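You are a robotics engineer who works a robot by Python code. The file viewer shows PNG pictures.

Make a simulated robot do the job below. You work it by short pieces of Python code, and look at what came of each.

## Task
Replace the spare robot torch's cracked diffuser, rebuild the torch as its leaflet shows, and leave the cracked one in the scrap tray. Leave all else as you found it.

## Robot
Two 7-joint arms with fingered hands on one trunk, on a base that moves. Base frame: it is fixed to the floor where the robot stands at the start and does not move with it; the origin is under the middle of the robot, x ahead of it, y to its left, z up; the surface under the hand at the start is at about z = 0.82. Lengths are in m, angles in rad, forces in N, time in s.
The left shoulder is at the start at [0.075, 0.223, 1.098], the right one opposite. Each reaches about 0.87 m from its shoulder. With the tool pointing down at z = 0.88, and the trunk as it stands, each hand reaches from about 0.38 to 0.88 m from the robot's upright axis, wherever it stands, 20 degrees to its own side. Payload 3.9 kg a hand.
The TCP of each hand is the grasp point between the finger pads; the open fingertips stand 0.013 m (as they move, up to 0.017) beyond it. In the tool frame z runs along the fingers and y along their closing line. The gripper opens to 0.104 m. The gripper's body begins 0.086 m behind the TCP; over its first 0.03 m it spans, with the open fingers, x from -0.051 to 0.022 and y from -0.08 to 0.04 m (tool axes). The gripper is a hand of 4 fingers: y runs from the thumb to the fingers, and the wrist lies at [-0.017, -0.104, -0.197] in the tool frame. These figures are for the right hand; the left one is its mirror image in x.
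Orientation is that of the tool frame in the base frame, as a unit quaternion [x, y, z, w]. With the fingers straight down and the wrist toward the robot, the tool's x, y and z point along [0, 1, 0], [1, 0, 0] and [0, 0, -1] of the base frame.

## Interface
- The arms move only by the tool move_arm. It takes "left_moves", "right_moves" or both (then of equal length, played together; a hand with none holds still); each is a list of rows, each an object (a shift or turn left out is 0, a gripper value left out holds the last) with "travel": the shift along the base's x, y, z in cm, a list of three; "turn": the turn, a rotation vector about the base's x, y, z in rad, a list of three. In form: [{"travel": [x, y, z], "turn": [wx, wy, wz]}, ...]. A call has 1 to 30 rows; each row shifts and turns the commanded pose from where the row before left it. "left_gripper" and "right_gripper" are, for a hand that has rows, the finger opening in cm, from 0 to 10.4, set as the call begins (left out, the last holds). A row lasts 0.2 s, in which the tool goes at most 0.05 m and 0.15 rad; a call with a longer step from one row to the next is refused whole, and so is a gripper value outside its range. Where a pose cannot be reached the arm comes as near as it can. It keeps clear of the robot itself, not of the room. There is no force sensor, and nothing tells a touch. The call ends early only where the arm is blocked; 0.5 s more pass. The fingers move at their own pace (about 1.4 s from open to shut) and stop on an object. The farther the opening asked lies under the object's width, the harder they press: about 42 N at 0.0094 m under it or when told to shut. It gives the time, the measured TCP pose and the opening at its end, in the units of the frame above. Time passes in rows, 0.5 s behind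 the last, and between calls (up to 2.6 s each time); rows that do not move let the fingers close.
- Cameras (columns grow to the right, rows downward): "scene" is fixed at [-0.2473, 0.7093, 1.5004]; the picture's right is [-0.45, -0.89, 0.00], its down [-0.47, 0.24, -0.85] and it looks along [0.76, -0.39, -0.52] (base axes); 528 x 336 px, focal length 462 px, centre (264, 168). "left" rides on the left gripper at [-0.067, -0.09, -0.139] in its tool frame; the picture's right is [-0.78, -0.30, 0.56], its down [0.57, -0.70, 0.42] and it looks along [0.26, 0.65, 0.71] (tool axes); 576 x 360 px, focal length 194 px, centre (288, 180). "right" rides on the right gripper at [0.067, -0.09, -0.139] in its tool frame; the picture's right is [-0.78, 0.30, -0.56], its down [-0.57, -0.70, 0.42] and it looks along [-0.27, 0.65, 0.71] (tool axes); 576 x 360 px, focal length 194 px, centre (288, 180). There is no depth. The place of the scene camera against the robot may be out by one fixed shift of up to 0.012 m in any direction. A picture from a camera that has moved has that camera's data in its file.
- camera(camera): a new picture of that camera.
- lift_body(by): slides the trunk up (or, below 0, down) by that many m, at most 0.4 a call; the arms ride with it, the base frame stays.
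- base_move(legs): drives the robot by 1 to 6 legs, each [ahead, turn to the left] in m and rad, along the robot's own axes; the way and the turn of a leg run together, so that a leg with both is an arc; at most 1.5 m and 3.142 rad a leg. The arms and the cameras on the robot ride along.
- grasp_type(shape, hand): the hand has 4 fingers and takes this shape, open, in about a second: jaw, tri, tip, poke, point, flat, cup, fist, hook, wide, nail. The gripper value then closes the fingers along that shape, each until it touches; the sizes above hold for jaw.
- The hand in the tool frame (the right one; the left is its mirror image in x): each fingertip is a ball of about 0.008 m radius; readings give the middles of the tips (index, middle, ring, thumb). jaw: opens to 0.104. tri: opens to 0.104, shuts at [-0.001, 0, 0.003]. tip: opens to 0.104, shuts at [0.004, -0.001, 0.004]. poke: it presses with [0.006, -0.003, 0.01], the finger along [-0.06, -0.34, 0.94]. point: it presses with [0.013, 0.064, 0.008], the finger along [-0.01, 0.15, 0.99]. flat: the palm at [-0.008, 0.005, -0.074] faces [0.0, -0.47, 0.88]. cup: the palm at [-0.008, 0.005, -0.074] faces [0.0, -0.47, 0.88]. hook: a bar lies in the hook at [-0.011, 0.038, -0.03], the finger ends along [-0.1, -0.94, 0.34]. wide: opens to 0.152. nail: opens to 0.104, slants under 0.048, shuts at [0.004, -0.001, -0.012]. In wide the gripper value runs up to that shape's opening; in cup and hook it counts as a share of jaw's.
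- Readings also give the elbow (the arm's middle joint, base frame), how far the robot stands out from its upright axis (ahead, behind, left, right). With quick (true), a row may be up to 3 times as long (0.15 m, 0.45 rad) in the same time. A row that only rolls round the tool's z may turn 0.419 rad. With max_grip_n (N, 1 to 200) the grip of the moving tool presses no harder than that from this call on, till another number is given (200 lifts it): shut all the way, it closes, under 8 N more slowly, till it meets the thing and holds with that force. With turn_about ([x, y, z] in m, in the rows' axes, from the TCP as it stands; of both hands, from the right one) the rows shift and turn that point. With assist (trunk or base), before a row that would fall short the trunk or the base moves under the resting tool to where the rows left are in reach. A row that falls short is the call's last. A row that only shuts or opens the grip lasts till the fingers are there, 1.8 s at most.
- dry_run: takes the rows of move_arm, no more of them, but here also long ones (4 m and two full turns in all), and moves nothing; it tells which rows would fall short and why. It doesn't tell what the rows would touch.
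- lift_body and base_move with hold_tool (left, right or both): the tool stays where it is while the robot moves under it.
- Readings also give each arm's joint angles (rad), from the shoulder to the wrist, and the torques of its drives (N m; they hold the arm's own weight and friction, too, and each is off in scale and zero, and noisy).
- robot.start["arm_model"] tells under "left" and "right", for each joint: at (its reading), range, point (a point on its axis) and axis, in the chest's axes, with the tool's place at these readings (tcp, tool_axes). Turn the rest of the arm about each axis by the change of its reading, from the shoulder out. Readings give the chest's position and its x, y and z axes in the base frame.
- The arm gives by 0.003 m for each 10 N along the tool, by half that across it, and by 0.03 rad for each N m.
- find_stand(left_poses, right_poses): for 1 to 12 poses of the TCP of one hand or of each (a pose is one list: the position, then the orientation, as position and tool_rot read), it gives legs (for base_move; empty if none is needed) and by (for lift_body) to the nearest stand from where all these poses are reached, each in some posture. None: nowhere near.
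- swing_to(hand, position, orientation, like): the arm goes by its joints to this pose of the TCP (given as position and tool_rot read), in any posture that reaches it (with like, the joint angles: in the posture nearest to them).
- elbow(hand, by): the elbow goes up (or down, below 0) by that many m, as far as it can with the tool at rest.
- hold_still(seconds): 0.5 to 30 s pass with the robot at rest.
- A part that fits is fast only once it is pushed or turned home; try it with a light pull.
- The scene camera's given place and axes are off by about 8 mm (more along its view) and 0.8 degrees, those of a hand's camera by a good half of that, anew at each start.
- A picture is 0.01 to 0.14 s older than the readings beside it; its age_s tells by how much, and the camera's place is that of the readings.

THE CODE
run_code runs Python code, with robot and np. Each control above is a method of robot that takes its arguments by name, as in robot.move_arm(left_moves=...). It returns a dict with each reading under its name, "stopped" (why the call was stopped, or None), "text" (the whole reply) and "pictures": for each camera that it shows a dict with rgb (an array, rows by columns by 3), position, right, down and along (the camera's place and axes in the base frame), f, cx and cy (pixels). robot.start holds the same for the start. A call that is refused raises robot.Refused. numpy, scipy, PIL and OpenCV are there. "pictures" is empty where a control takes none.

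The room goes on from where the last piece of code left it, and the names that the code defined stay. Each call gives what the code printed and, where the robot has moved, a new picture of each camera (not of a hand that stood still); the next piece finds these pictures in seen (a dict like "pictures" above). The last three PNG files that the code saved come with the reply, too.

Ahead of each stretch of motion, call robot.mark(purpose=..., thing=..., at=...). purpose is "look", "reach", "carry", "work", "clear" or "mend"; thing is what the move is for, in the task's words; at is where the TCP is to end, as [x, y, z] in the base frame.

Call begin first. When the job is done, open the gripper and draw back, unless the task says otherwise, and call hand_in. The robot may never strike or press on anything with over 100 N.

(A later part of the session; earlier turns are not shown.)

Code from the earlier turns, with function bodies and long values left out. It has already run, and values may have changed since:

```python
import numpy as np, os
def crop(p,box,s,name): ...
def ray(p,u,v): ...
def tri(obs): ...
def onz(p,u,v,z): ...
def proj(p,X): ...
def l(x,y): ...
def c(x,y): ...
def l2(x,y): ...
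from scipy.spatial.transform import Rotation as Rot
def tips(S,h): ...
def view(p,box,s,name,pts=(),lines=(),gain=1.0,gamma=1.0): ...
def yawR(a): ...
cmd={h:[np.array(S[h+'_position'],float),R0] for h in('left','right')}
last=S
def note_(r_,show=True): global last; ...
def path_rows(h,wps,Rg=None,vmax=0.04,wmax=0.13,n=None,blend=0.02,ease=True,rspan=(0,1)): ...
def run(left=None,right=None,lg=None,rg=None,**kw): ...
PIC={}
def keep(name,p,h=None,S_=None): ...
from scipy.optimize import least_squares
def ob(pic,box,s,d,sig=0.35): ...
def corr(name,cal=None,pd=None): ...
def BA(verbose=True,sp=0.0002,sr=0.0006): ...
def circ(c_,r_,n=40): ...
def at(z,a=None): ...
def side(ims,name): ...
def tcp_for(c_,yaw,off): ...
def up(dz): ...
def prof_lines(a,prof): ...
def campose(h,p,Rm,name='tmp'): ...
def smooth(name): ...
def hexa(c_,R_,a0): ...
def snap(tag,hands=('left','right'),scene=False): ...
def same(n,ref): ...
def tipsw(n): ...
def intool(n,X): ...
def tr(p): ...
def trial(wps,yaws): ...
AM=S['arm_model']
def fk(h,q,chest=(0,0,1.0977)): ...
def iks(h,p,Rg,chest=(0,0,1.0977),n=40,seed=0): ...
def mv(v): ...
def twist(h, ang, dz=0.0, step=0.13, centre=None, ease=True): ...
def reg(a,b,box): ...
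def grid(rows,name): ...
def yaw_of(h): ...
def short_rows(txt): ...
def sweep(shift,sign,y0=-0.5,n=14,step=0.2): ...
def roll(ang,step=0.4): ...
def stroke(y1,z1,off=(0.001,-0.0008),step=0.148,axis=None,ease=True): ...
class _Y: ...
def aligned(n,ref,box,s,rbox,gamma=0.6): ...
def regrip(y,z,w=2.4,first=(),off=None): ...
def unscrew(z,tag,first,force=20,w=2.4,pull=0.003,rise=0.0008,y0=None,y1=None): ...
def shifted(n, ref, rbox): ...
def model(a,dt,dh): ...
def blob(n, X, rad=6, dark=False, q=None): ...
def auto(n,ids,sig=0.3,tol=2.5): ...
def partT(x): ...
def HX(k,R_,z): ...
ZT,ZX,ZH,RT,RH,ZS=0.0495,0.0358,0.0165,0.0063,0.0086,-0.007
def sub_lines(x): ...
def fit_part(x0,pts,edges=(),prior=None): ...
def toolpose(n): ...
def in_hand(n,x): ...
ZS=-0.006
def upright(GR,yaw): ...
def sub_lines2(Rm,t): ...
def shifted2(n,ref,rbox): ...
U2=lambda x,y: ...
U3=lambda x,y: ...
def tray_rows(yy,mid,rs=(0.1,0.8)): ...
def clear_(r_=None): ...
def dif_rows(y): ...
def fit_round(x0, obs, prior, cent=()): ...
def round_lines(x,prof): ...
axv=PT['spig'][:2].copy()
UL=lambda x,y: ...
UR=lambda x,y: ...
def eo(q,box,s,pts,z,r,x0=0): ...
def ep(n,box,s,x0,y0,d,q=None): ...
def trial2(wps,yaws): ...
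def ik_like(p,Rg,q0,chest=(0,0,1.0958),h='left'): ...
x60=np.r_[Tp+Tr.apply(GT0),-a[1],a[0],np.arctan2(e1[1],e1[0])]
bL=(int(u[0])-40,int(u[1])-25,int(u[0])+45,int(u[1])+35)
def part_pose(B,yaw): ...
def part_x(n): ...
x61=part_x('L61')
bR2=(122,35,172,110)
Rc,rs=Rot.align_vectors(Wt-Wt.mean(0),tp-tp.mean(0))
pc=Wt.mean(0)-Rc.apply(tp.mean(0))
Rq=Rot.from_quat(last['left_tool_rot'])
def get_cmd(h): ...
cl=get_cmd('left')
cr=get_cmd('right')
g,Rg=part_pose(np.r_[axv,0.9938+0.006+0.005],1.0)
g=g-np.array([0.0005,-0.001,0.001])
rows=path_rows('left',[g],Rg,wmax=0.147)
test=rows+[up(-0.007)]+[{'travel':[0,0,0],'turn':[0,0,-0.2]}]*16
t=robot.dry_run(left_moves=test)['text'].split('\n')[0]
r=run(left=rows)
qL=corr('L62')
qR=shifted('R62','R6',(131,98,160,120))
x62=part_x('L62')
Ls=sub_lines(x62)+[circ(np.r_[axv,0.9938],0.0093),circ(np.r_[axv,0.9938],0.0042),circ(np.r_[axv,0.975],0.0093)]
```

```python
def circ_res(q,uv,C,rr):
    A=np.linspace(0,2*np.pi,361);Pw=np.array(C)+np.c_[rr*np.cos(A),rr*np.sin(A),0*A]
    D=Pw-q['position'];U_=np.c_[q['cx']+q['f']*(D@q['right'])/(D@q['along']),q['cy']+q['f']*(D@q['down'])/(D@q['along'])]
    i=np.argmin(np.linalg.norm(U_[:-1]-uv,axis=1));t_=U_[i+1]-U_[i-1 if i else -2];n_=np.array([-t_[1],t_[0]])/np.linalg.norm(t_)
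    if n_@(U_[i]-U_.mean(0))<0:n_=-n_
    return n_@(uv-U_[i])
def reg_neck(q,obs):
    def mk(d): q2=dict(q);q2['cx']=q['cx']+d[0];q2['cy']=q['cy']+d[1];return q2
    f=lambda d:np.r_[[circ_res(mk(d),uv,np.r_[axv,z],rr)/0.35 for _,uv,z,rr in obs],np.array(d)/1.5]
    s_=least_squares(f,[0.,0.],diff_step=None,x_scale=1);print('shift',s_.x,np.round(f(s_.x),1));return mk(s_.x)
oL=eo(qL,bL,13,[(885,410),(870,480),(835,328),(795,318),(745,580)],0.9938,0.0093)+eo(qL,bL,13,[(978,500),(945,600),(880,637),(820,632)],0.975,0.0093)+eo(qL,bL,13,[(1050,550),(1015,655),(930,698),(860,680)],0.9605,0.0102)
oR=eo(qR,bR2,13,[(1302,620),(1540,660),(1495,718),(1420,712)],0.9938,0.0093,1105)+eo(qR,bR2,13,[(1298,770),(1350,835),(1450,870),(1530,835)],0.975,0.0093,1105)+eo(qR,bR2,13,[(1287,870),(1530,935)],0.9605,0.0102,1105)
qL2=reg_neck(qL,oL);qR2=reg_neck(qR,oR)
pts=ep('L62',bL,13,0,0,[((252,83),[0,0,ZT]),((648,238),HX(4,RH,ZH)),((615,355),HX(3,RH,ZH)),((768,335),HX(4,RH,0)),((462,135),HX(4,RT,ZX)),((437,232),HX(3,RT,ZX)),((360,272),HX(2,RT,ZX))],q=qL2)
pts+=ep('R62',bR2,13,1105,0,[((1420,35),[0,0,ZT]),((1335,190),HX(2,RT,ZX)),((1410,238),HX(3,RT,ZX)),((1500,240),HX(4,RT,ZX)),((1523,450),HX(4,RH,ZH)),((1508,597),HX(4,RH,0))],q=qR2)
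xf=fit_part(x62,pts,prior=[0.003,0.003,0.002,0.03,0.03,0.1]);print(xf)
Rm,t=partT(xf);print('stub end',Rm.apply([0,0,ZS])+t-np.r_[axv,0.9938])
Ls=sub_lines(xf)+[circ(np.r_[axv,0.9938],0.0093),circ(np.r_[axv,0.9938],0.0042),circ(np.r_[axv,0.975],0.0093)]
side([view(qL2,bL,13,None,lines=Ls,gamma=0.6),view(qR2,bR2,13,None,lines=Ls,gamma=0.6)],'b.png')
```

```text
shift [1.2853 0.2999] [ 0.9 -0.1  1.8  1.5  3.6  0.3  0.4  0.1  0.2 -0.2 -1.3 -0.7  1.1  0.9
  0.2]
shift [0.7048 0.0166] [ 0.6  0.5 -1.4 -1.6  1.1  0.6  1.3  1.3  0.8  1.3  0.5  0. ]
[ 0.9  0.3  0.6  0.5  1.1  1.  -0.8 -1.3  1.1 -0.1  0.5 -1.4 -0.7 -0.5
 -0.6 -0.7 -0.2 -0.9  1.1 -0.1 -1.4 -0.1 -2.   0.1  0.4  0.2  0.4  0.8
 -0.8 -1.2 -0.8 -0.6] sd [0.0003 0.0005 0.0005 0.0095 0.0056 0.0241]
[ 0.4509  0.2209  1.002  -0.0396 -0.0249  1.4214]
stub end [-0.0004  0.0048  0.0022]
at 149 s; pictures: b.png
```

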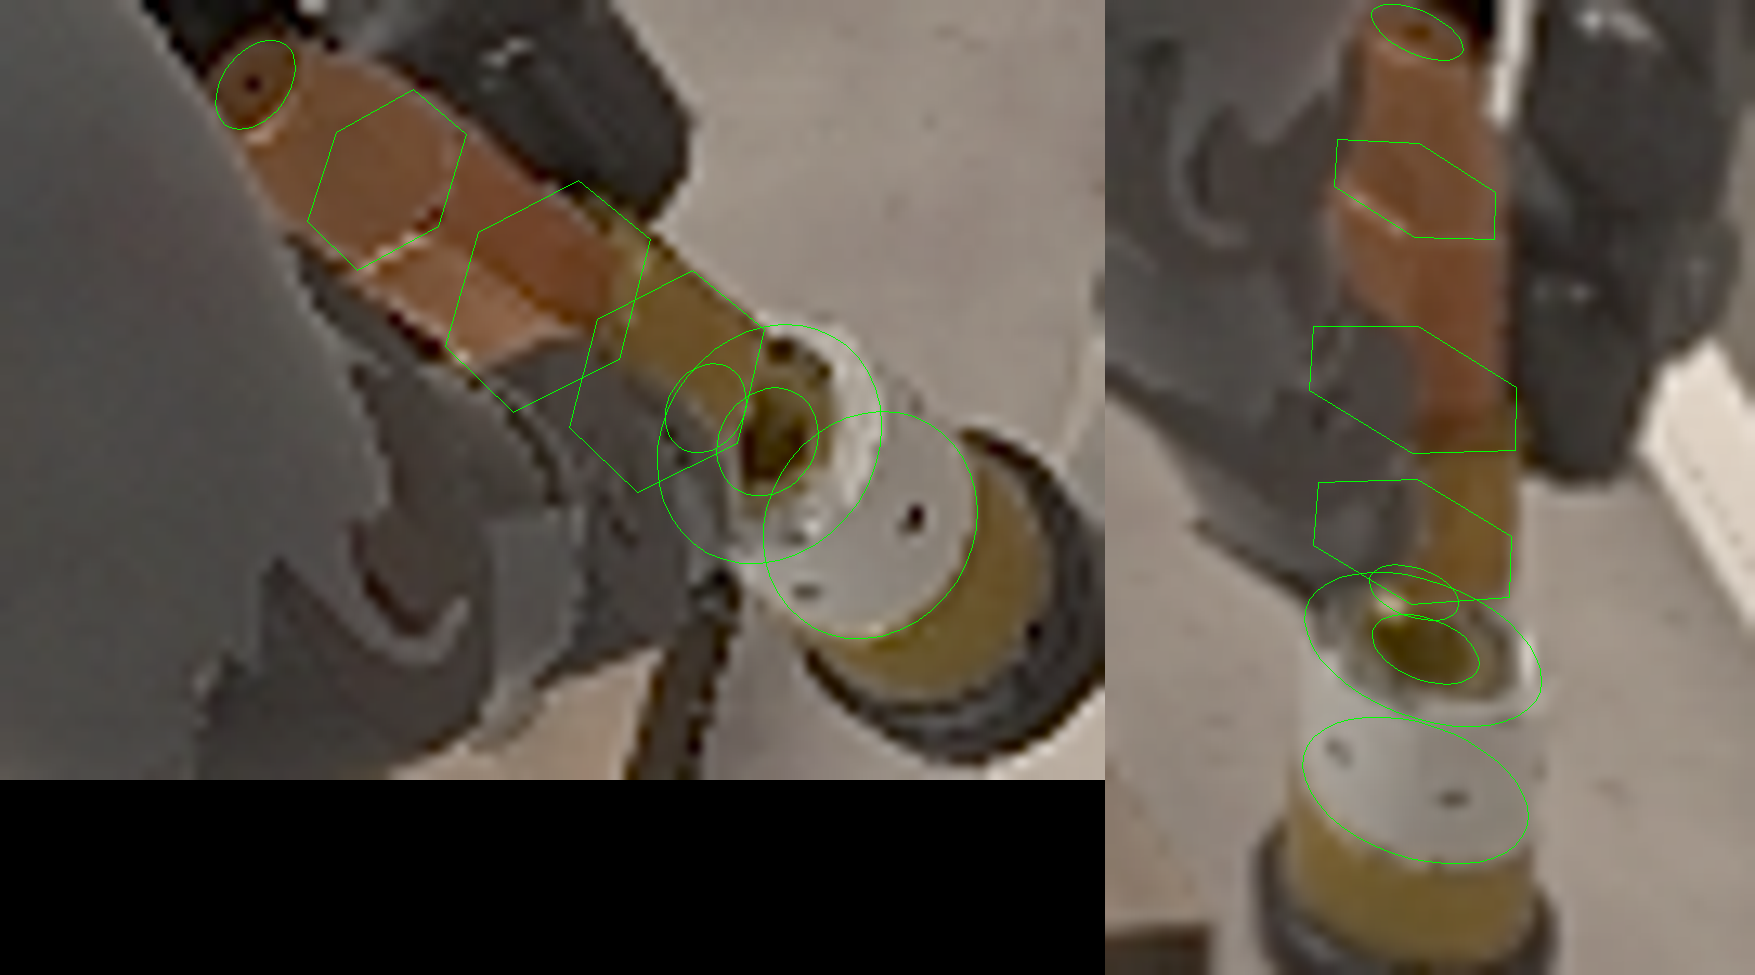

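```python
def depth(q,X): return float(np.linalg.norm(np.array(X)-q['position']))
bR60=(122,22,172,97)
# pair 60
qa=corr('L60');qb=shifted('R60','R6',(131,98,160,120))
oL=eo(qa,bL,13,[(910,440),(885,525),(820,335),(770,345),(810,575)],0.9938,0.0093)+eo(qa,bL,13,[(1010,490),(985,570),(915,622)],0.975,0.0093)+eo(qa,bL,13,[(1090,540),(1050,630),(970,668)],0.9605,0.0102)
oR=eo(qb,bR60,13,[(1305,785),(1380,738),(1548,845),(1480,897),(1400,885)],0.9938,0.0093,1105)
qa2=reg_neck(qa,oL);qb2=reg_neck(qb,oR)
p60=ep('L60',bL,13,0,0,[((267,85),[0,0,ZT]),((652,240),HX(4,RH,ZH)),((628,372),HX(3,RH,ZH)),((757,330),HX(4,RH,0)),((480,150),HX(4,RT,ZX)),((447,243),HX(3,RT,ZX))],q=qa2)
p60+=ep('R60',bR60,13,1105,0,[((1445,93),[0,0,ZT]),((1280,425),HX(3,RH,ZH)),((1370,508),HX(4,RH,ZH)),((1275,560),HX(3,RH,0)),((1368,660),HX(4,RH,0)),((1485,662),HX(5,RH,0)),((1333,235),HX(3,RT,ZX)),((1405,298),HX(4,RT,ZX)),((1497,303),HX(5,RT,ZX))],q=qb2)
f60=fit_part(x60,p60,prior=[0.005,0.005,0.005,0.3,0.3,0.5]);print(f60,depth(qa2,f60[:3]),depth(qa2,partT(f60)[0].apply([0,0,ZT])+f60[:3]),in_hand('L60',f60)[1])
qa=corr('L61');qb=shifted('R61','R6',(131,98,160,120))
oL=eo(qa,bL,13,[(830,352),(780,365),(790,605),(740,590)],0.9938,0.0093)+eo(qa,bL,13,[(1012,520),(985,610),(905,662)],0.975,0.0093)+eo(qa,bL,13,[(1090,570),(1050,665),(965,705)],0.9605,0.0102)
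oR=eo(qb,bR2,13,[(1310,615),(1385,570),(1550,675),(1490,730)],0.9938,0.0093,1105)+eo(qb,bR2,13,[(1305,780),(1360,845),(1460,876),(1535,850)],0.975,0.0093,1105)
qa2=reg_neck(qa,oL);qb2=reg_neck(qb,oR)
p61=ep('L61',bL,13,0,0,[((260,83),[0,0,ZT]),((655,240),HX(4,RH,ZH)),((622,370),HX(3,RH,ZH)),((762,332),HX(4,RH,0)),((472,135),HX(4,RT,ZX)),((440,232),HX(3,RT,ZX)),((355,265),HX(2,RT,ZX))],q=qa2)
p61+=ep('R61',bR2,13,1105,0,[((1385,360),HX(3,RH,ZH)),((1490,420),HX(4,RH,ZH)),((1368,497),HX(3,RH,0)),((1478,563),HX(4,RH,0)),((1570,543),HX(5,RH,0)),((1435,158),HX(3,RT,ZX)),((1525,205),HX(4,RT,ZX)),((1595,195),HX(5,RT,ZX))],q=qb2)
f61=fit_part(x61,p61,prior=[0.005,0.005,0.005,0.3,0.3,0.5]);print(f61,depth(qa2,f61[:3]),depth(qa2,partT(f61)[0].apply([0,0,ZT])+f61[:3]),in_hand('L61',f61)[1])
print('62',depth(qL2,xf[:3]),depth(qL2,partT(xf)[0].apply([0,0,ZT])+xf[:3]),in_hand('L62',xf)[1])
xg=fit_part(x62,pts,prior=[0.003,0.003,0.0003,0.03,0.03,0.1]);print(xg,depth(qL2,xg[:3]),depth(qL2,partT(xg)[0].apply([0,0,ZT])+xg[:3]),in_hand('L62',xg)[1])
Rm,t=partT(xg);print('stub end',Rm.apply([0,0,ZS])+t-np.r_[axv,0.9938])
```

```text
shift [ 0.159 -0.589] [ 0.5  1.   1.4  1.9  1.5  0.3 -0.7  0.8  0.2 -0.7  1.1  0.1 -0.4]
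shift [ 0.6739 -0.4154] [ 0.5  0.8  0.8  0.2  0.7  0.4 -0.3]
[-0.   1.7  0.1  1.9 -0.6 -0.8  0.6  2.1 -1.1 -2.3  1.2 -2.1 -1.  -0.6
  1.  -1.3  2.2 -0.1  0.5  3.  -0.3 -1.8 -0.8  0.9 -0.9 -2.3 -0.4 -0.4
  0.2  2.9 -0.1 -0.1 -0.2  0.3  0.1 -0.1] sd [0.0002 0.0002 0.0001 0.0053 0.0048 0.02  ]
[0.4481 0.2158 1.0198 0.1014 0.0148 0.1686] 0.18833196782684236 0.15080581847074936 [-0.0002 -0.0004  0.0154]
shift [ 0.3598 -0.6586] [ 2.7  0.9  1.6  1.1  0.9  0.3  1.6  0.2 -1.3  0.1  0.2 -0.4]
shift [0.6564 0.0073] [ 0.6  2.   0.6 -0.6  1.1  0.7  1.1  1.9  0.4  0. ]
[-0.3 -0.7 -0.5  0.8 -1.1 -1.5  0.5  0.5 -0.2 -0.   0.2 -0.9  0.3  1.1
 -0.4 -1.6  2.5 -0.3  0.2  1.5  0.3 -0.2 -1.   0.2 -1.  -0.8 -1.1  1.
 -0.9  1.6  0.1 -0.1 -0.  -0.1  0.  -0.2] sd [0.0002 0.0002 0.0002 0.006  0.0056 0.019 ]
[0.4527 0.2156 1.0147 0.0478 0.0347 0.5622] 0.1881880746192158 0.15119676806053234 [-0.0007  0.0002  0.0151]
62 0.19070263768092735 0.1544908501207504 [0.0001 0.0023 0.0166]
[ 1.   0.4  1.   0.6  1.5  1.5 -0.7 -1.2  1.6  0.   0.9 -1.  -0.6 -0.1
 -0.2 -1.5 -0.  -1.7  1.4 -0.7 -1.  -0.7 -1.8 -0.6  0.5 -0.6  0.4  0.5
 -1.4 -0.9 -0.8 -0.7] sd [0.0002 0.0003 0.0003 0.0084 0.0055 0.0237]
[ 0.4508  0.2201  1.0033 -0.0283 -0.0249  1.4193] 0.1891821196978796 0.15258762736300455 [-0.0004  0.0016  0.0153]
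stub end [-0.0005  0.004   0.0035]
at 149 s; pictures: none, as the robot has not moved
```

```python
def about(Cw,dR,dp):
    # row that turns the tool by dR about the world point Cw and shifts it by dp
    p=cmd['left'][0];Rr=Rot.from_rotvec(dR)
    return {'travel':tr(Cw+Rr.apply(p-Cw)-p+np.array(dp)),'turn':[float(v) for v in dR]}
Cw=cmd['left'][0]+np.array([0.0015,-0.0005,-0.021])
row=about(Cw,[0.02,0.02,0],[0.0004,-0.0031,-0.002]);print(row)
half={'travel':[v/2 for v in row['travel']],'turn':[v/2 for v in row['turn']]}
r=run(left=[half,half]);print(r['left_joint angles'],r['left_fingertips'],r['left_joint torques'])
snap('63');auto('L63',['bNL','bNR','bFR'],tol=3);BA(verbose=False,sp=0.0006,sr=0.0012)
qL=corr('L63');qR=shifted('R63','R62',(131,98,160,120));qR0=qR2
d,cc=reg('R62','R63',(131,98,160,120));qR=dict(qR2);qR['rgb']=PIC['R63']['rgb'];qR['cx']+=d[0];qR['cy']+=d[1];print(d)
GR,GT=in_hand('L62',xg);x63=part_x('L63');print(x63,x63[:3]-np.r_[axv,0.9938])
side([view(qL,bL,13,None,gamma=0.6),view(qR,bR2,13,None,gamma=0.6)],'a.png')
Ls=sub_lines(x63)+[circ(np.r_[axv,0.9938],0.0093),circ(np.r_[axv,0.9938],0.0042),circ(np.r_[axv,0.975],0.0093)]
side([view(qL,bL,13,None,lines=Ls,gamma=0.6),view(qR,bR2,13,None,lines=Ls,gamma=0.6)],'b.png')
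```

```text
{'travel': [0.08203439755740001, -0.3520343975574, -0.1968404773134978], 'turn': [0.02, 0.02, 0.0]}
# 79 t 150.2 stopped None pics []
  left [0.4487, 0.2155, 1.0163] err mm [-1.4  1.4 -0.3] rot [-0.002 -0.001 -0.001] w 0.0068 elbow [0.1637, 0.4292, 1.2187]
  right [0.5189, -0.0, 1.0845] err mm [-0.8  0.3  0.1] rot [-0.001 -0.002  0.   ] w 0.0147 elbow [0.3366, -0.3619, 1.119]
[-0.752, 2.314, 1.279, 2.349, 1.644, -1.745, 2.22] [[-0.0076, 0.0127, 0.0044], [0.0113, 0.0066, 0.0037], [0.0303, -0.004, -0.0648], [0.0001, -0.0123, 0.0022]] [7.4, 0.91, 6.83, -5.99, -1.49, -0.47, 0.0]
L63 tcp_s [0.4483 0.2159 1.0164] -cmd [-1.9  1.9 -0.2] [-0.0022  0.0004 -0.0006]
R63 tcp_s [0.5195 0.0003 1.0842] -cmd [-0.3  0.6 -0.2] [-0.0001 -0.0028 -0.    ]
L63 bNL [-0.41  0.21]; L63 bNR [-0.59  0.25]; L63 bFR [-0.5   0.29]; 
[ 0.0818 -0.0018]
[ 0.4513  0.2167  1.0012 -0.0085 -0.004   1.4178] [-0.0002  0.0008  0.0074]
at 150 s; pictures: scene, left, a.png, b.png
```

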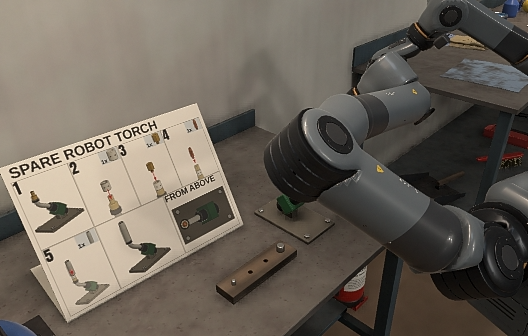

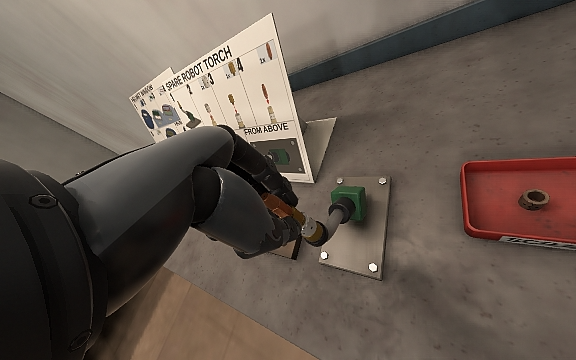

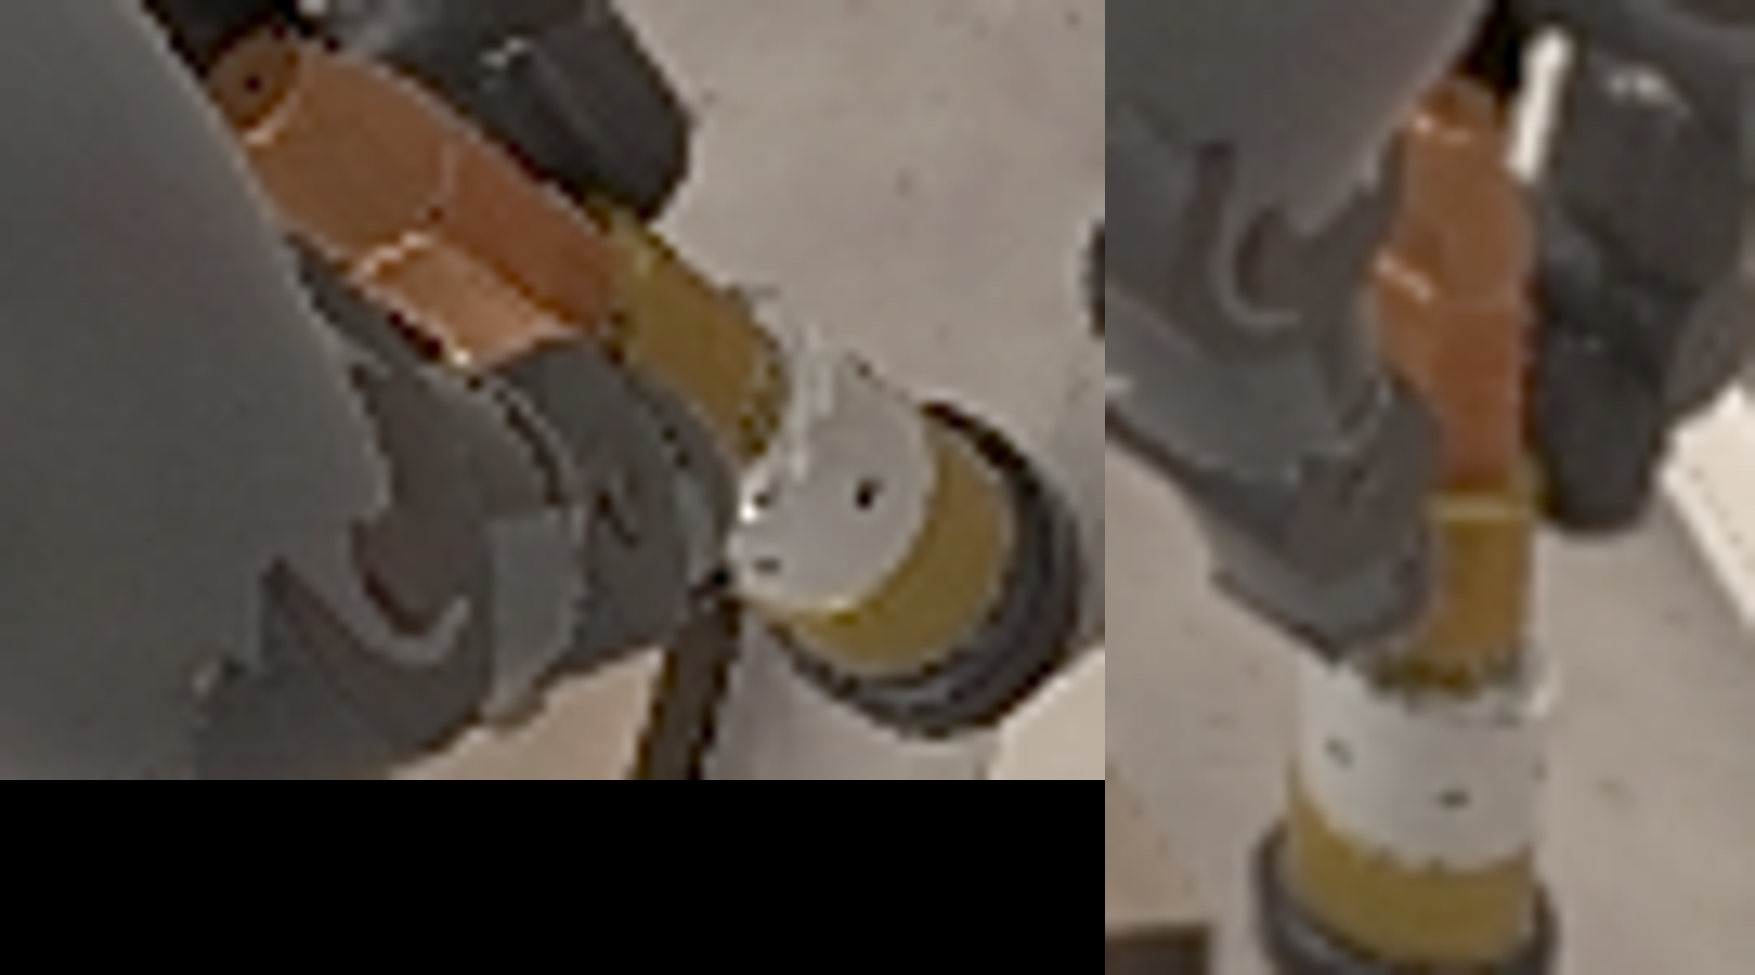

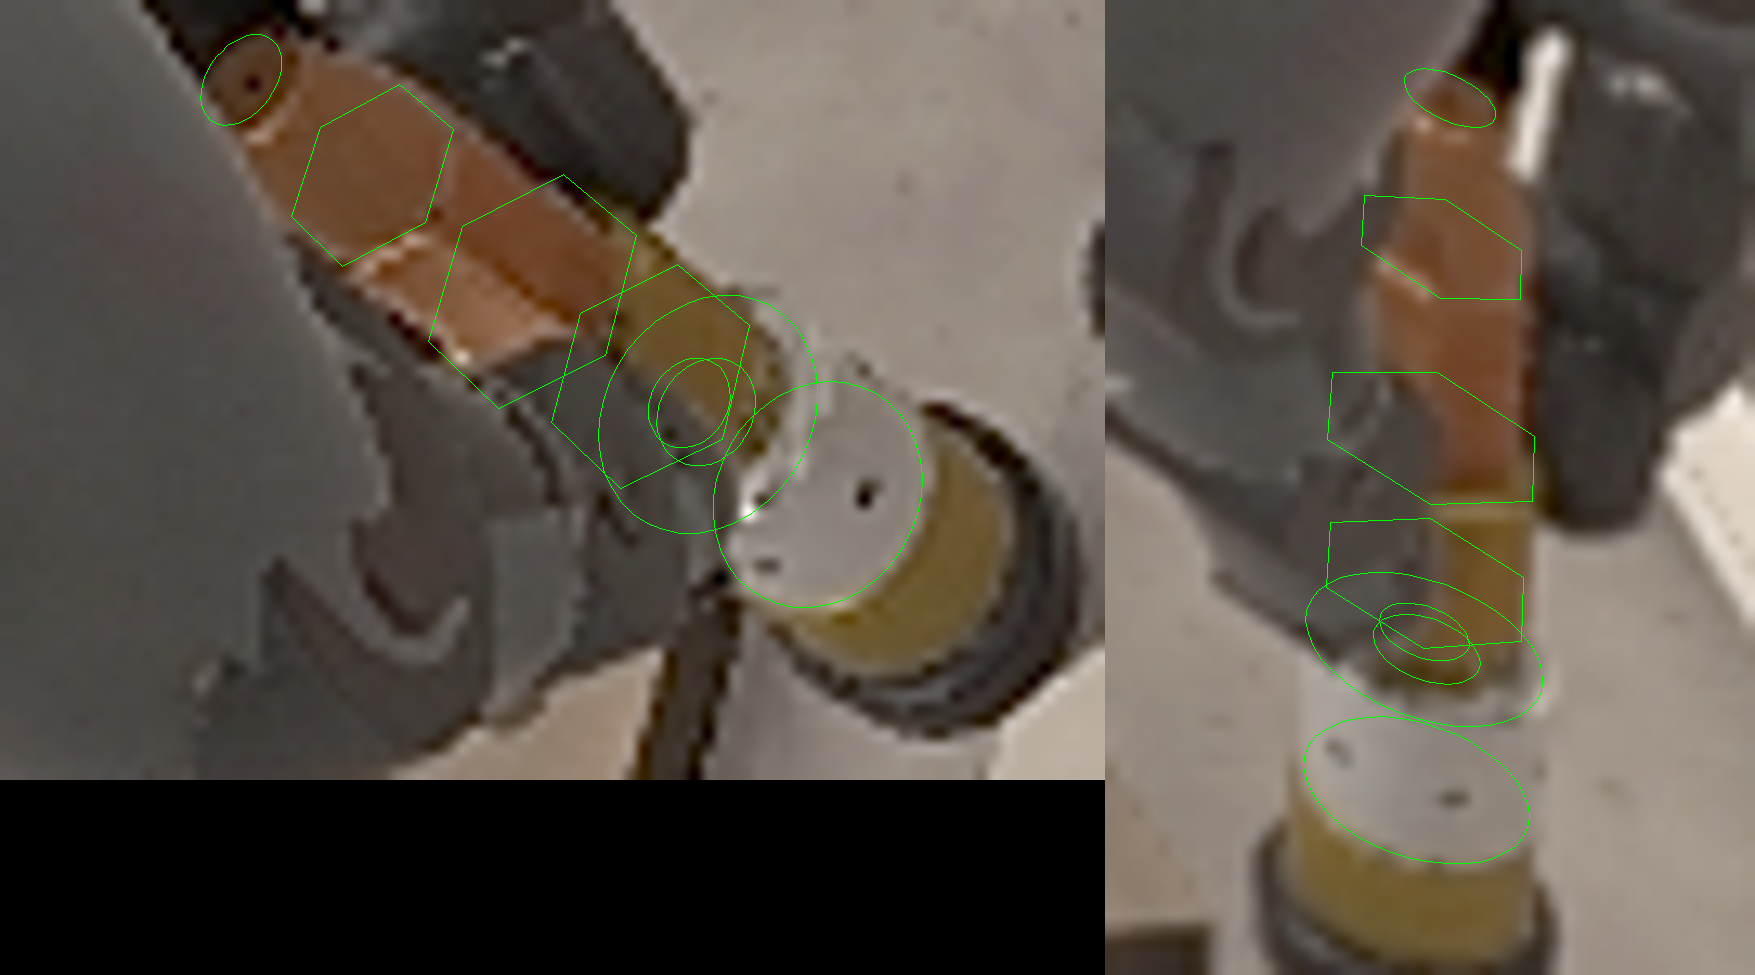

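```python
r=run(left=[mv([0.0001,-0.0003,-0.0015]),up(-0.0018),up(-0.0017)]);print(r['left_joint angles'],r['left_fingertips'],r['left_joint torques'])
def rcam(n):
    d,cc=reg('R62',n,(131,104,160,120));q=dict(qR2);q['rgb']=PIC[n]['rgb'];q['cx']=qR2['cx']+d[0];q['cy']=qR2['cy']+d[1];return q
def look(tag,pp=(1.2,0.3),s=13,model=True):
    global qL,qR,xn
    snap(tag);auto('L'+tag,['bNL','bNR','bFR'],tol=3);BA(verbose=False,sp=0.0006,sr=0.0012)
    qL=corr('L'+tag);qL['cx']+=pp[0];qL['cy']+=pp[1];qR=rcam('R'+tag)
    xn=part_x('L'+tag);print('part if unmoved in hand',xn,xn[:3]-np.r_[axv,0.9938])
    side([view(qL,bL,s,None,gamma=0.6),view(qR,bR2,s,None,gamma=0.6)],'a.png')
    Ls=sub_lines(xn)+[circ(np.r_[axv,0.9938],0.0093),circ(np.r_[axv,0.975],0.0093)]
    if model: side([view(qL,bL,s,None,lines=Ls,gamma=0.6),view(qR,bR2,s,None,lines=Ls,gamma=0.6)],'b.png')
look('64')
```

```text
# 80 t 151.2 stopped None pics []
  left [0.4494, 0.2146, 1.0127] err mm [-0.8  0.8  1.1] rot [-0.002 -0.002  0.002] w 0.0074 elbow [0.1663, 0.4268, 1.2208]
  right [0.5185, 0.0005, 1.0846] err mm [-1.2  0.8  0.2] rot [-0.001 -0.002  0.   ] w 0.0147 elbow [0.3366, -0.3606, 1.1208]
[-0.756, 2.32, 1.271, 2.353, 1.635, -1.738, 2.229] [[-0.0076, 0.0127, 0.0044], [0.0112, 0.0072, 0.0028], [0.0303, -0.004, -0.0648], [0.0001, -0.0123, 0.0022]] [7.37, 1.44, 7.16, -5.13, -1.27, 0.34, 0.13]
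L64 tcp_s [0.449  0.2151 1.0132] -cmd [-1.2  1.4  1.6] [-0.0009 -0.0004  0.0019]
R64 tcp_s [0.5192 0.0006 1.0839] -cmd [-0.6  0.9 -0.5] [-0.0012 -0.0037 -0.0004]
L64 bNL [-0.13  0.2 ]; L64 bNR [-0.06  0.38]; L64 bFR [0.13 0.06]; 
part if unmoved in hand [ 0.4518  0.2163  0.9979 -0.007  -0.0046  1.4206] [0.0004 0.0004 0.0041]
at 151 s; pictures: scene, left, a.png, b.png
```

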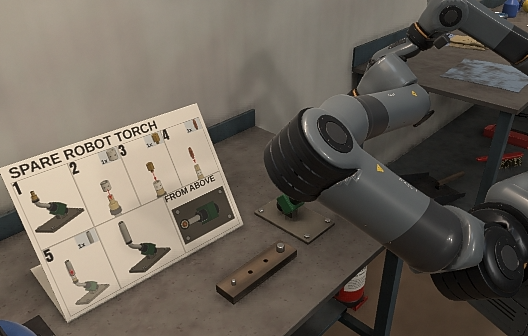

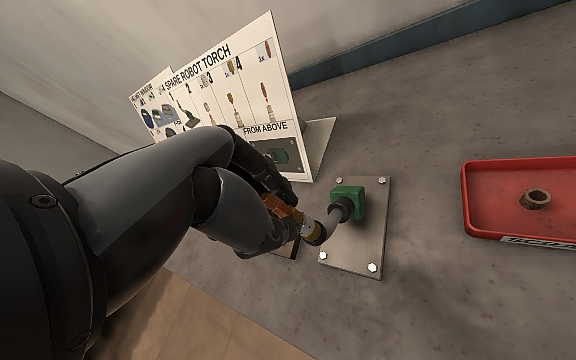

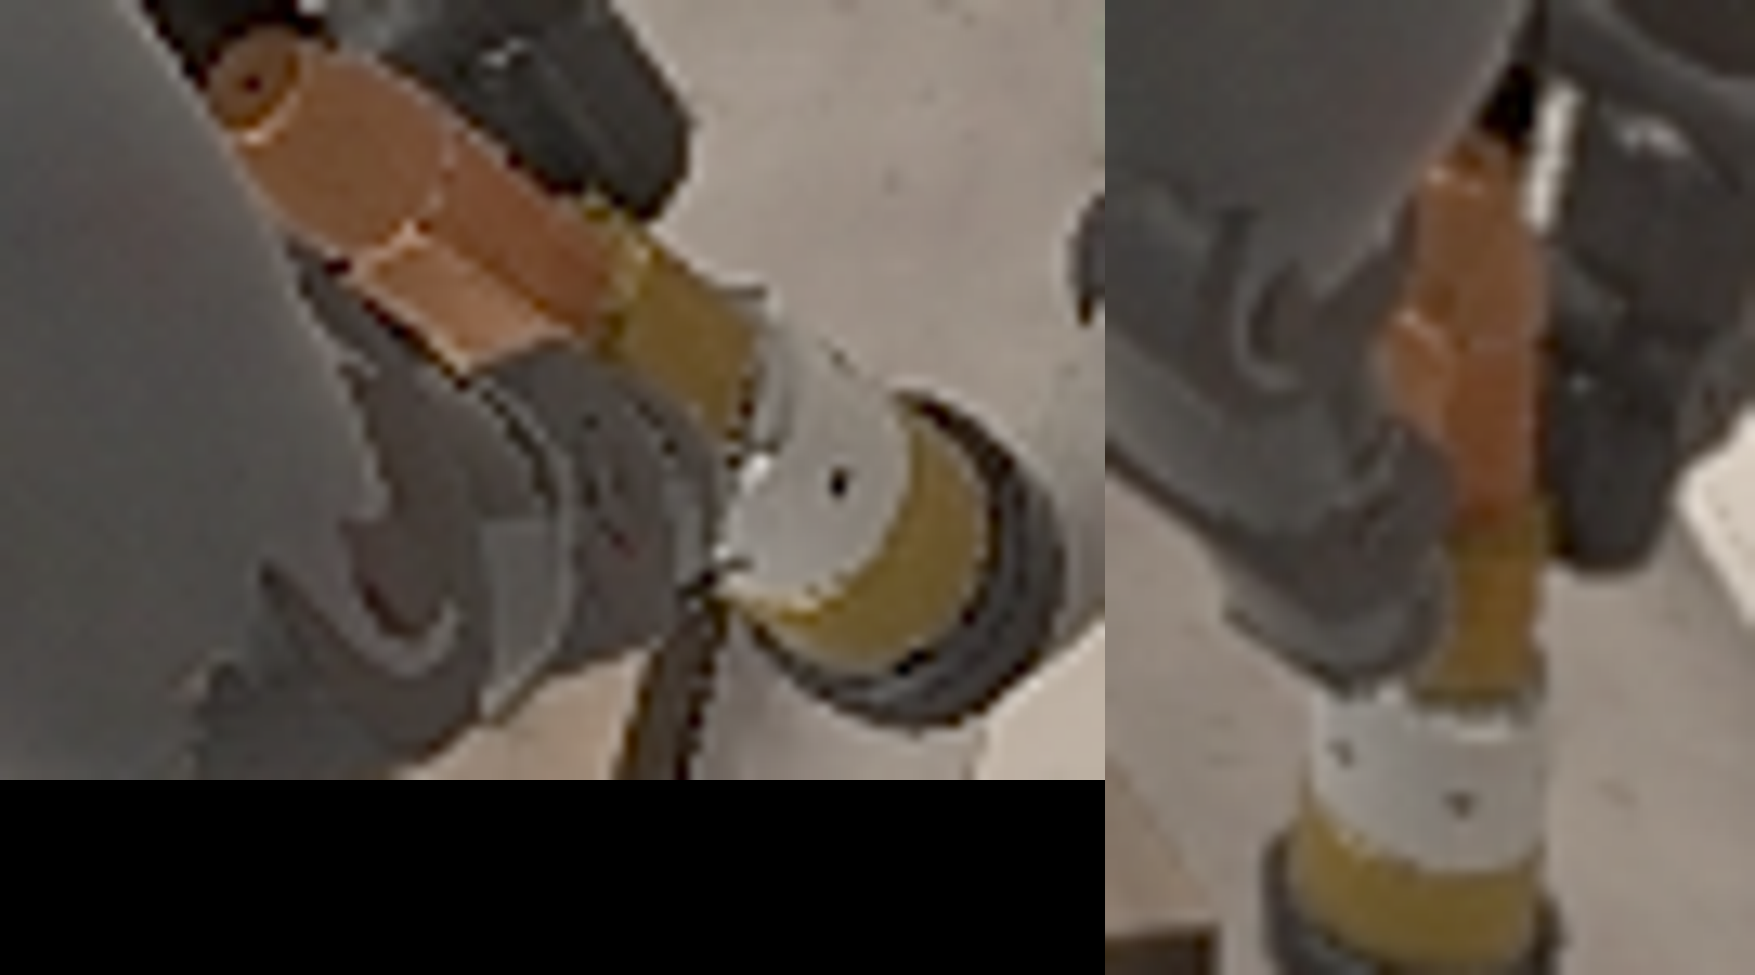

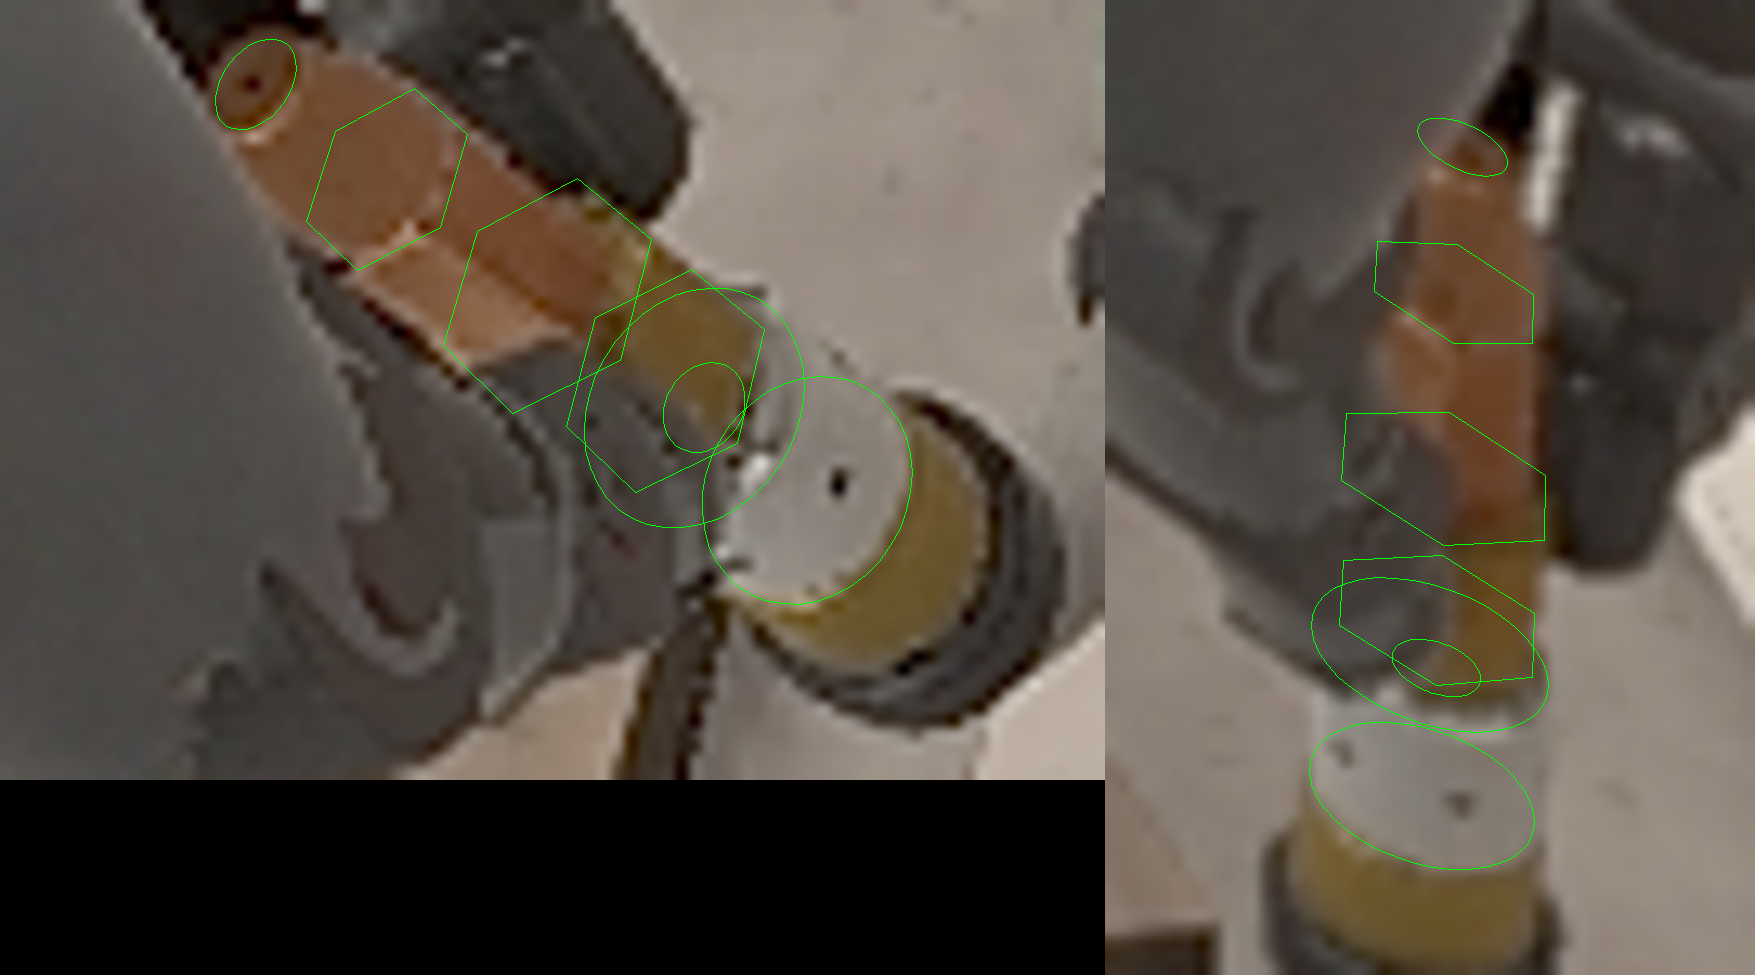

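```python
GTe=np.array([-0.0004,0.0007,0.0153])
def screw(dyaw,dz,A1=None,gt=None,step=0.148,first_dz=0.0,nb=None):
    gt=GTe if gt is None else gt
    p0,R0_=cmd['left'];A0=p0+R0_.apply(gt)
    A1=A0[:2] if A1 is None else np.array(A1)
    n=int(np.ceil(abs(dyaw)/step+0.4));w=np.ones(n);w[0]=0.6;u=np.r_[0,np.cumsum(w)]/w.sum()
    X=[]
    for i,t in enumerate(u):
        b=t if nb is None else min(1,i/nb)
        A=np.r_[A0[:2]+(A1-A0[:2])*b,A0[2]+dz*t+first_dz*min(1,i/3)]
        X.append(A-(Rot.from_rotvec([0,0,dyaw*t])*R0_).apply(gt))
    return [{'travel':tr(X[i+1]-X[i]),'turn':[0,0,float(dyaw*(u[i+1]-u[i]))]} for i in range(n)]
print(cmd['left'][0]+cmd['left'][1].apply(GTe))
robot.mark(purpose='work',thing='tip holder',at=[float(axv[0]),float(axv[1]),1.009])
rows=screw(-0.95,-0.0002,A1=(0.4518,0.2152),first_dz=-0.001)
t=robot.dry_run(left_moves=rows+[{'travel':[0,0,0],'turn':[0,0,-0.2]}]*12)['text'].split('\n')[0];print(len(rows),t)
assert t.startswith('every')
r=run(left=rows);print(r['left_joint angles'],r['left_fingertips'],r['left_joint torques'])
look('65',pp=(0.4,-0.5))
```

```text
[0.4523 0.2142 0.9964]
7 every row is in reach
# 81 t 153.0 stopped None pics []
  left [0.4514, 0.2178, 1.0125] err mm [1.1 1.2 2.1] rot [-0.005 -0.003 -0.001] w 0.0064 elbow [0.0888, 0.4919, 1.1502]
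  right [0.5186, 0.0001, 1.0846] err mm [-1.1  0.4  0.2] rot [-0.001 -0.002  0.   ] w 0.0135 elbow [0.3357, -0.3622, 1.1196]
[-0.782, 1.904, 1.237, 2.48, 1.511, -1.197, 1.199] [[-0.0076, 0.0127, 0.0044], [0.0111, 0.0061, 0.0039], [0.0303, -0.004, -0.0648], [0.0001, -0.0123, 0.0022]] [4.4, 4.26, 6.04, -3.62, -0.53, 0.52, 0.04]
L65 tcp_s [0.4509 0.2179 1.013 ] -cmd [0.6 1.3 2.6] [-0.0039 -0.0025 -0.0019]
R65 tcp_s [0.5193 0.0002 1.0839] -cmd [-0.4  0.5 -0.5] [-0.001  -0.0035 -0.0007]
L65 bNL [-0.26 -0.38]; L65 bNR [-0.13 -0.28]; L65 bFR [-0.27 -0.36]; 
part if unmoved in hand [ 0.453   0.2163  0.9975 -0.0108  0.0007  0.4667] [0.0015 0.0004 0.0037]
at 153 s; pictures: scene, left, a.png, b.png
```

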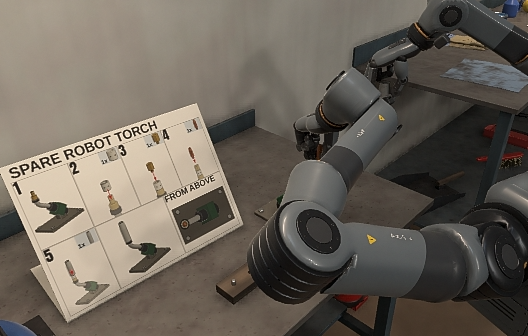

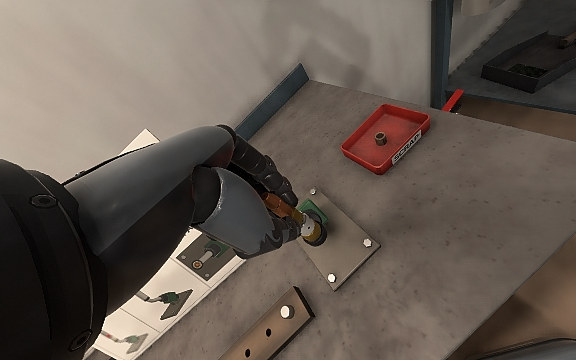

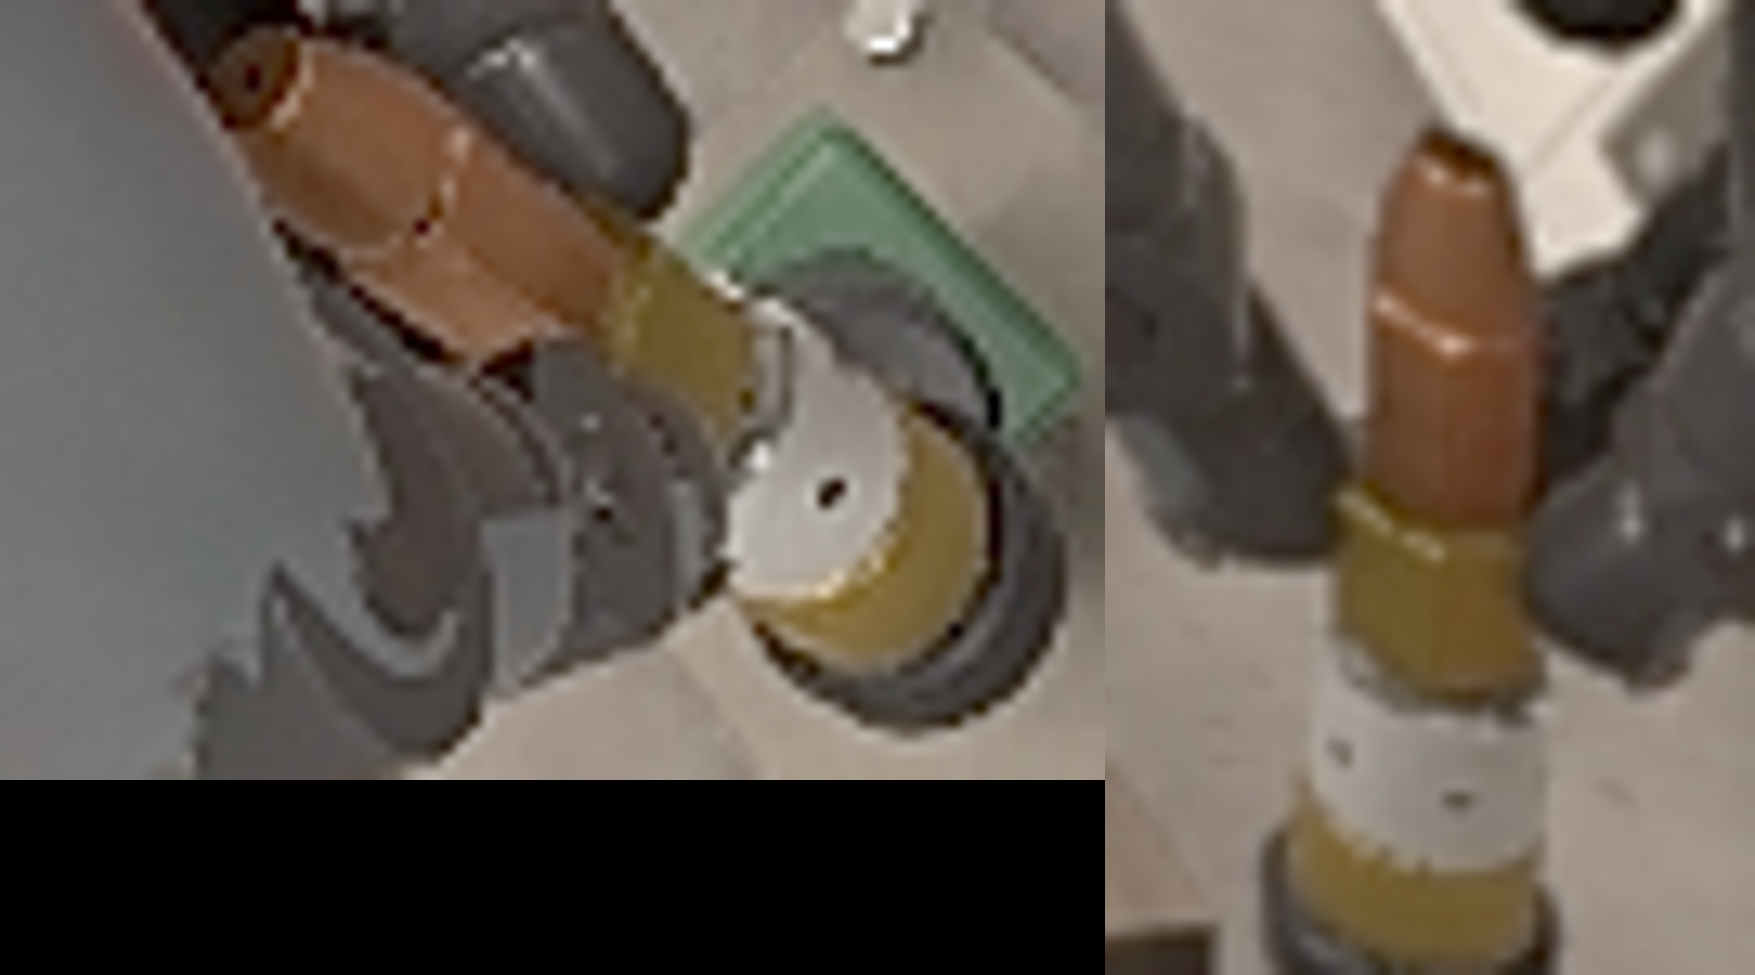

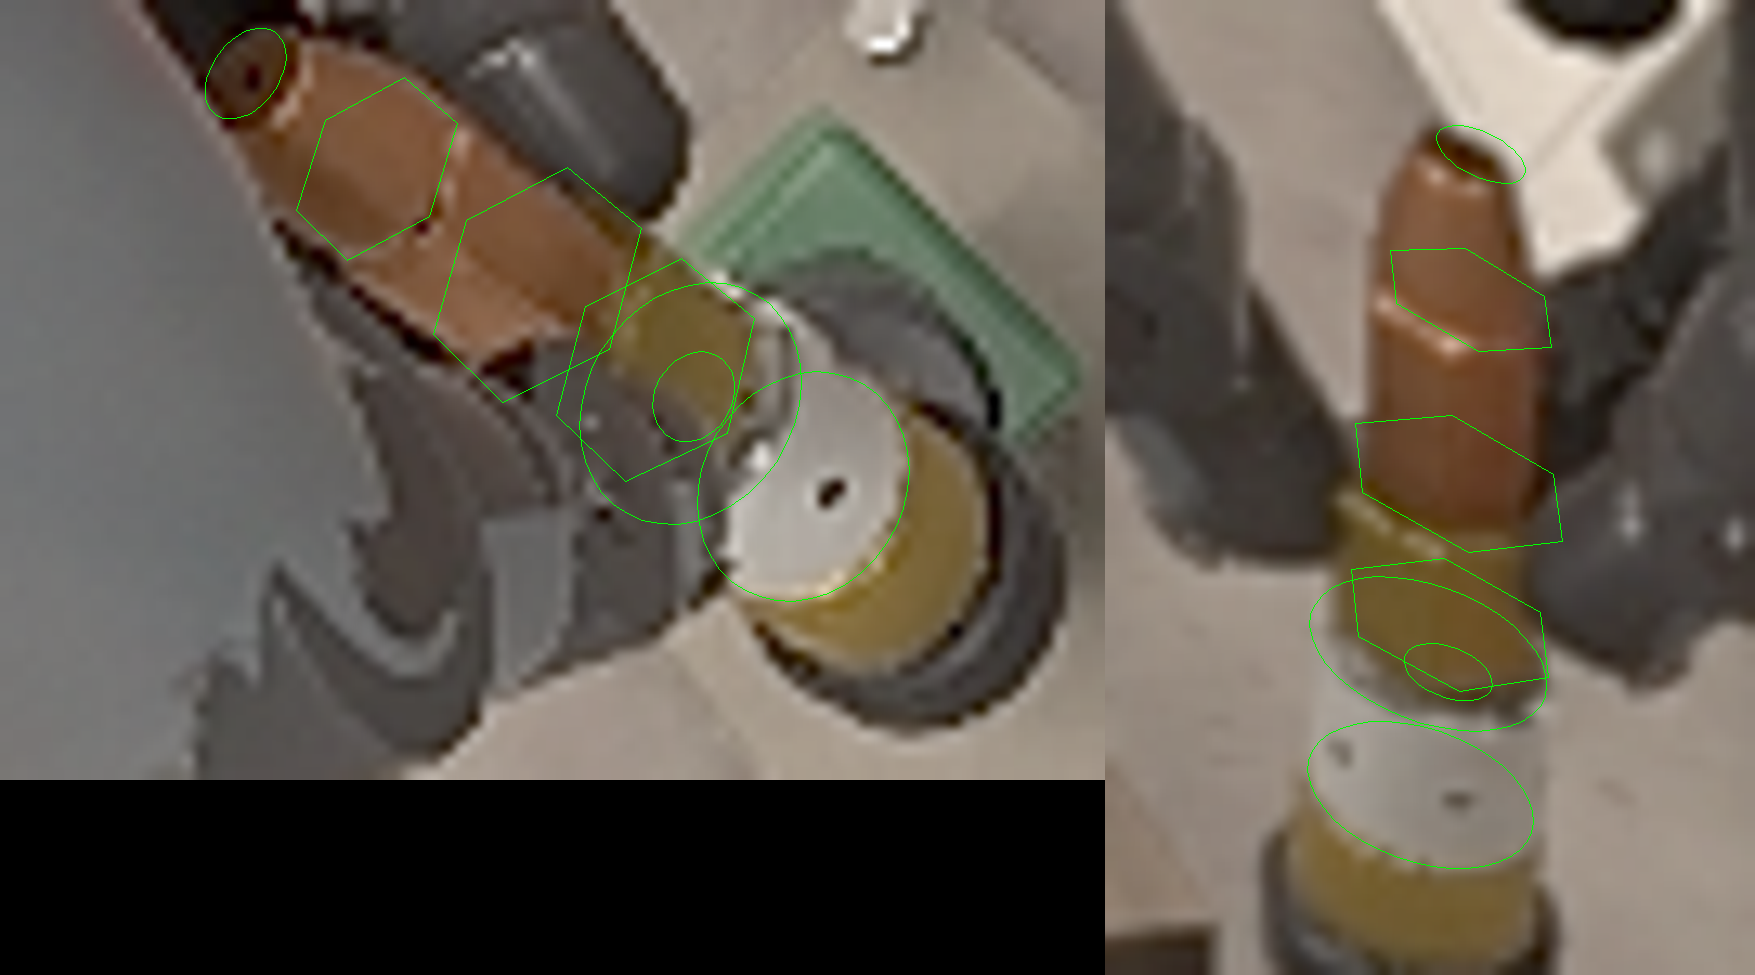

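```python
rows=screw(-2.25,-0.0005,A1=(0.4517,0.2157),gt=np.array([-0.0004,0.0003,0.0153]))
t=robot.dry_run(left_moves=rows)['text'].split('\n')[0];print(len(rows),t)
assert t.startswith('every')
r=run(left=rows);print(r['left_joint angles'],r['left_fingertips'],r['left_joint torques'])
look('66',pp=(0,0))
print(yaw_of('left'))
```

```text
16 every row is in reach
# 82 t 156.6 stopped None pics []
  left [0.4548, 0.2158, 1.0106] err mm [1.3 0.1 0.7] rot [ 0.    -0.004  0.006] w 0.0063 elbow [0.2124, 0.4057, 1.2033]
  right [0.5194, -0.0005, 1.0844] err mm [-0.3 -0.2  0. ] rot [-0.001 -0.002  0.   ] w 0.0145 elbow [0.3337, -0.3625, 1.119]
[-1.012, 2.47, 1.295, 1.492, 2.824, -1.723, -1.55] [[-0.0076, 0.0127, 0.0044], [0.0111, 0.0061, 0.0039], [0.0303, -0.004, -0.0648], [0.0001, -0.0123, 0.0022]] [9.49, -0.29, 6.99, -3.28, 0.13, -1.04, 0.18]
L66 tcp_s [0.4545 0.2155 1.0112] -cmd [ 1.  -0.2  1.3] [-0.0016 -0.0045  0.005 ]
R66 tcp_s [ 0.5198 -0.0007  1.0842] -cmd [ 0.1 -0.4 -0.2] [-0.001  -0.0025 -0.0006]
L66 bNL [0.58 0.83]; 
part if unmoved in hand [ 0.4516  0.214   0.9962  0.0041 -0.0005 -1.7764] [ 0.0002 -0.0019  0.0024]
-2.199168433906248
at 157 s; pictures: scene, left, a.png, b.png
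```

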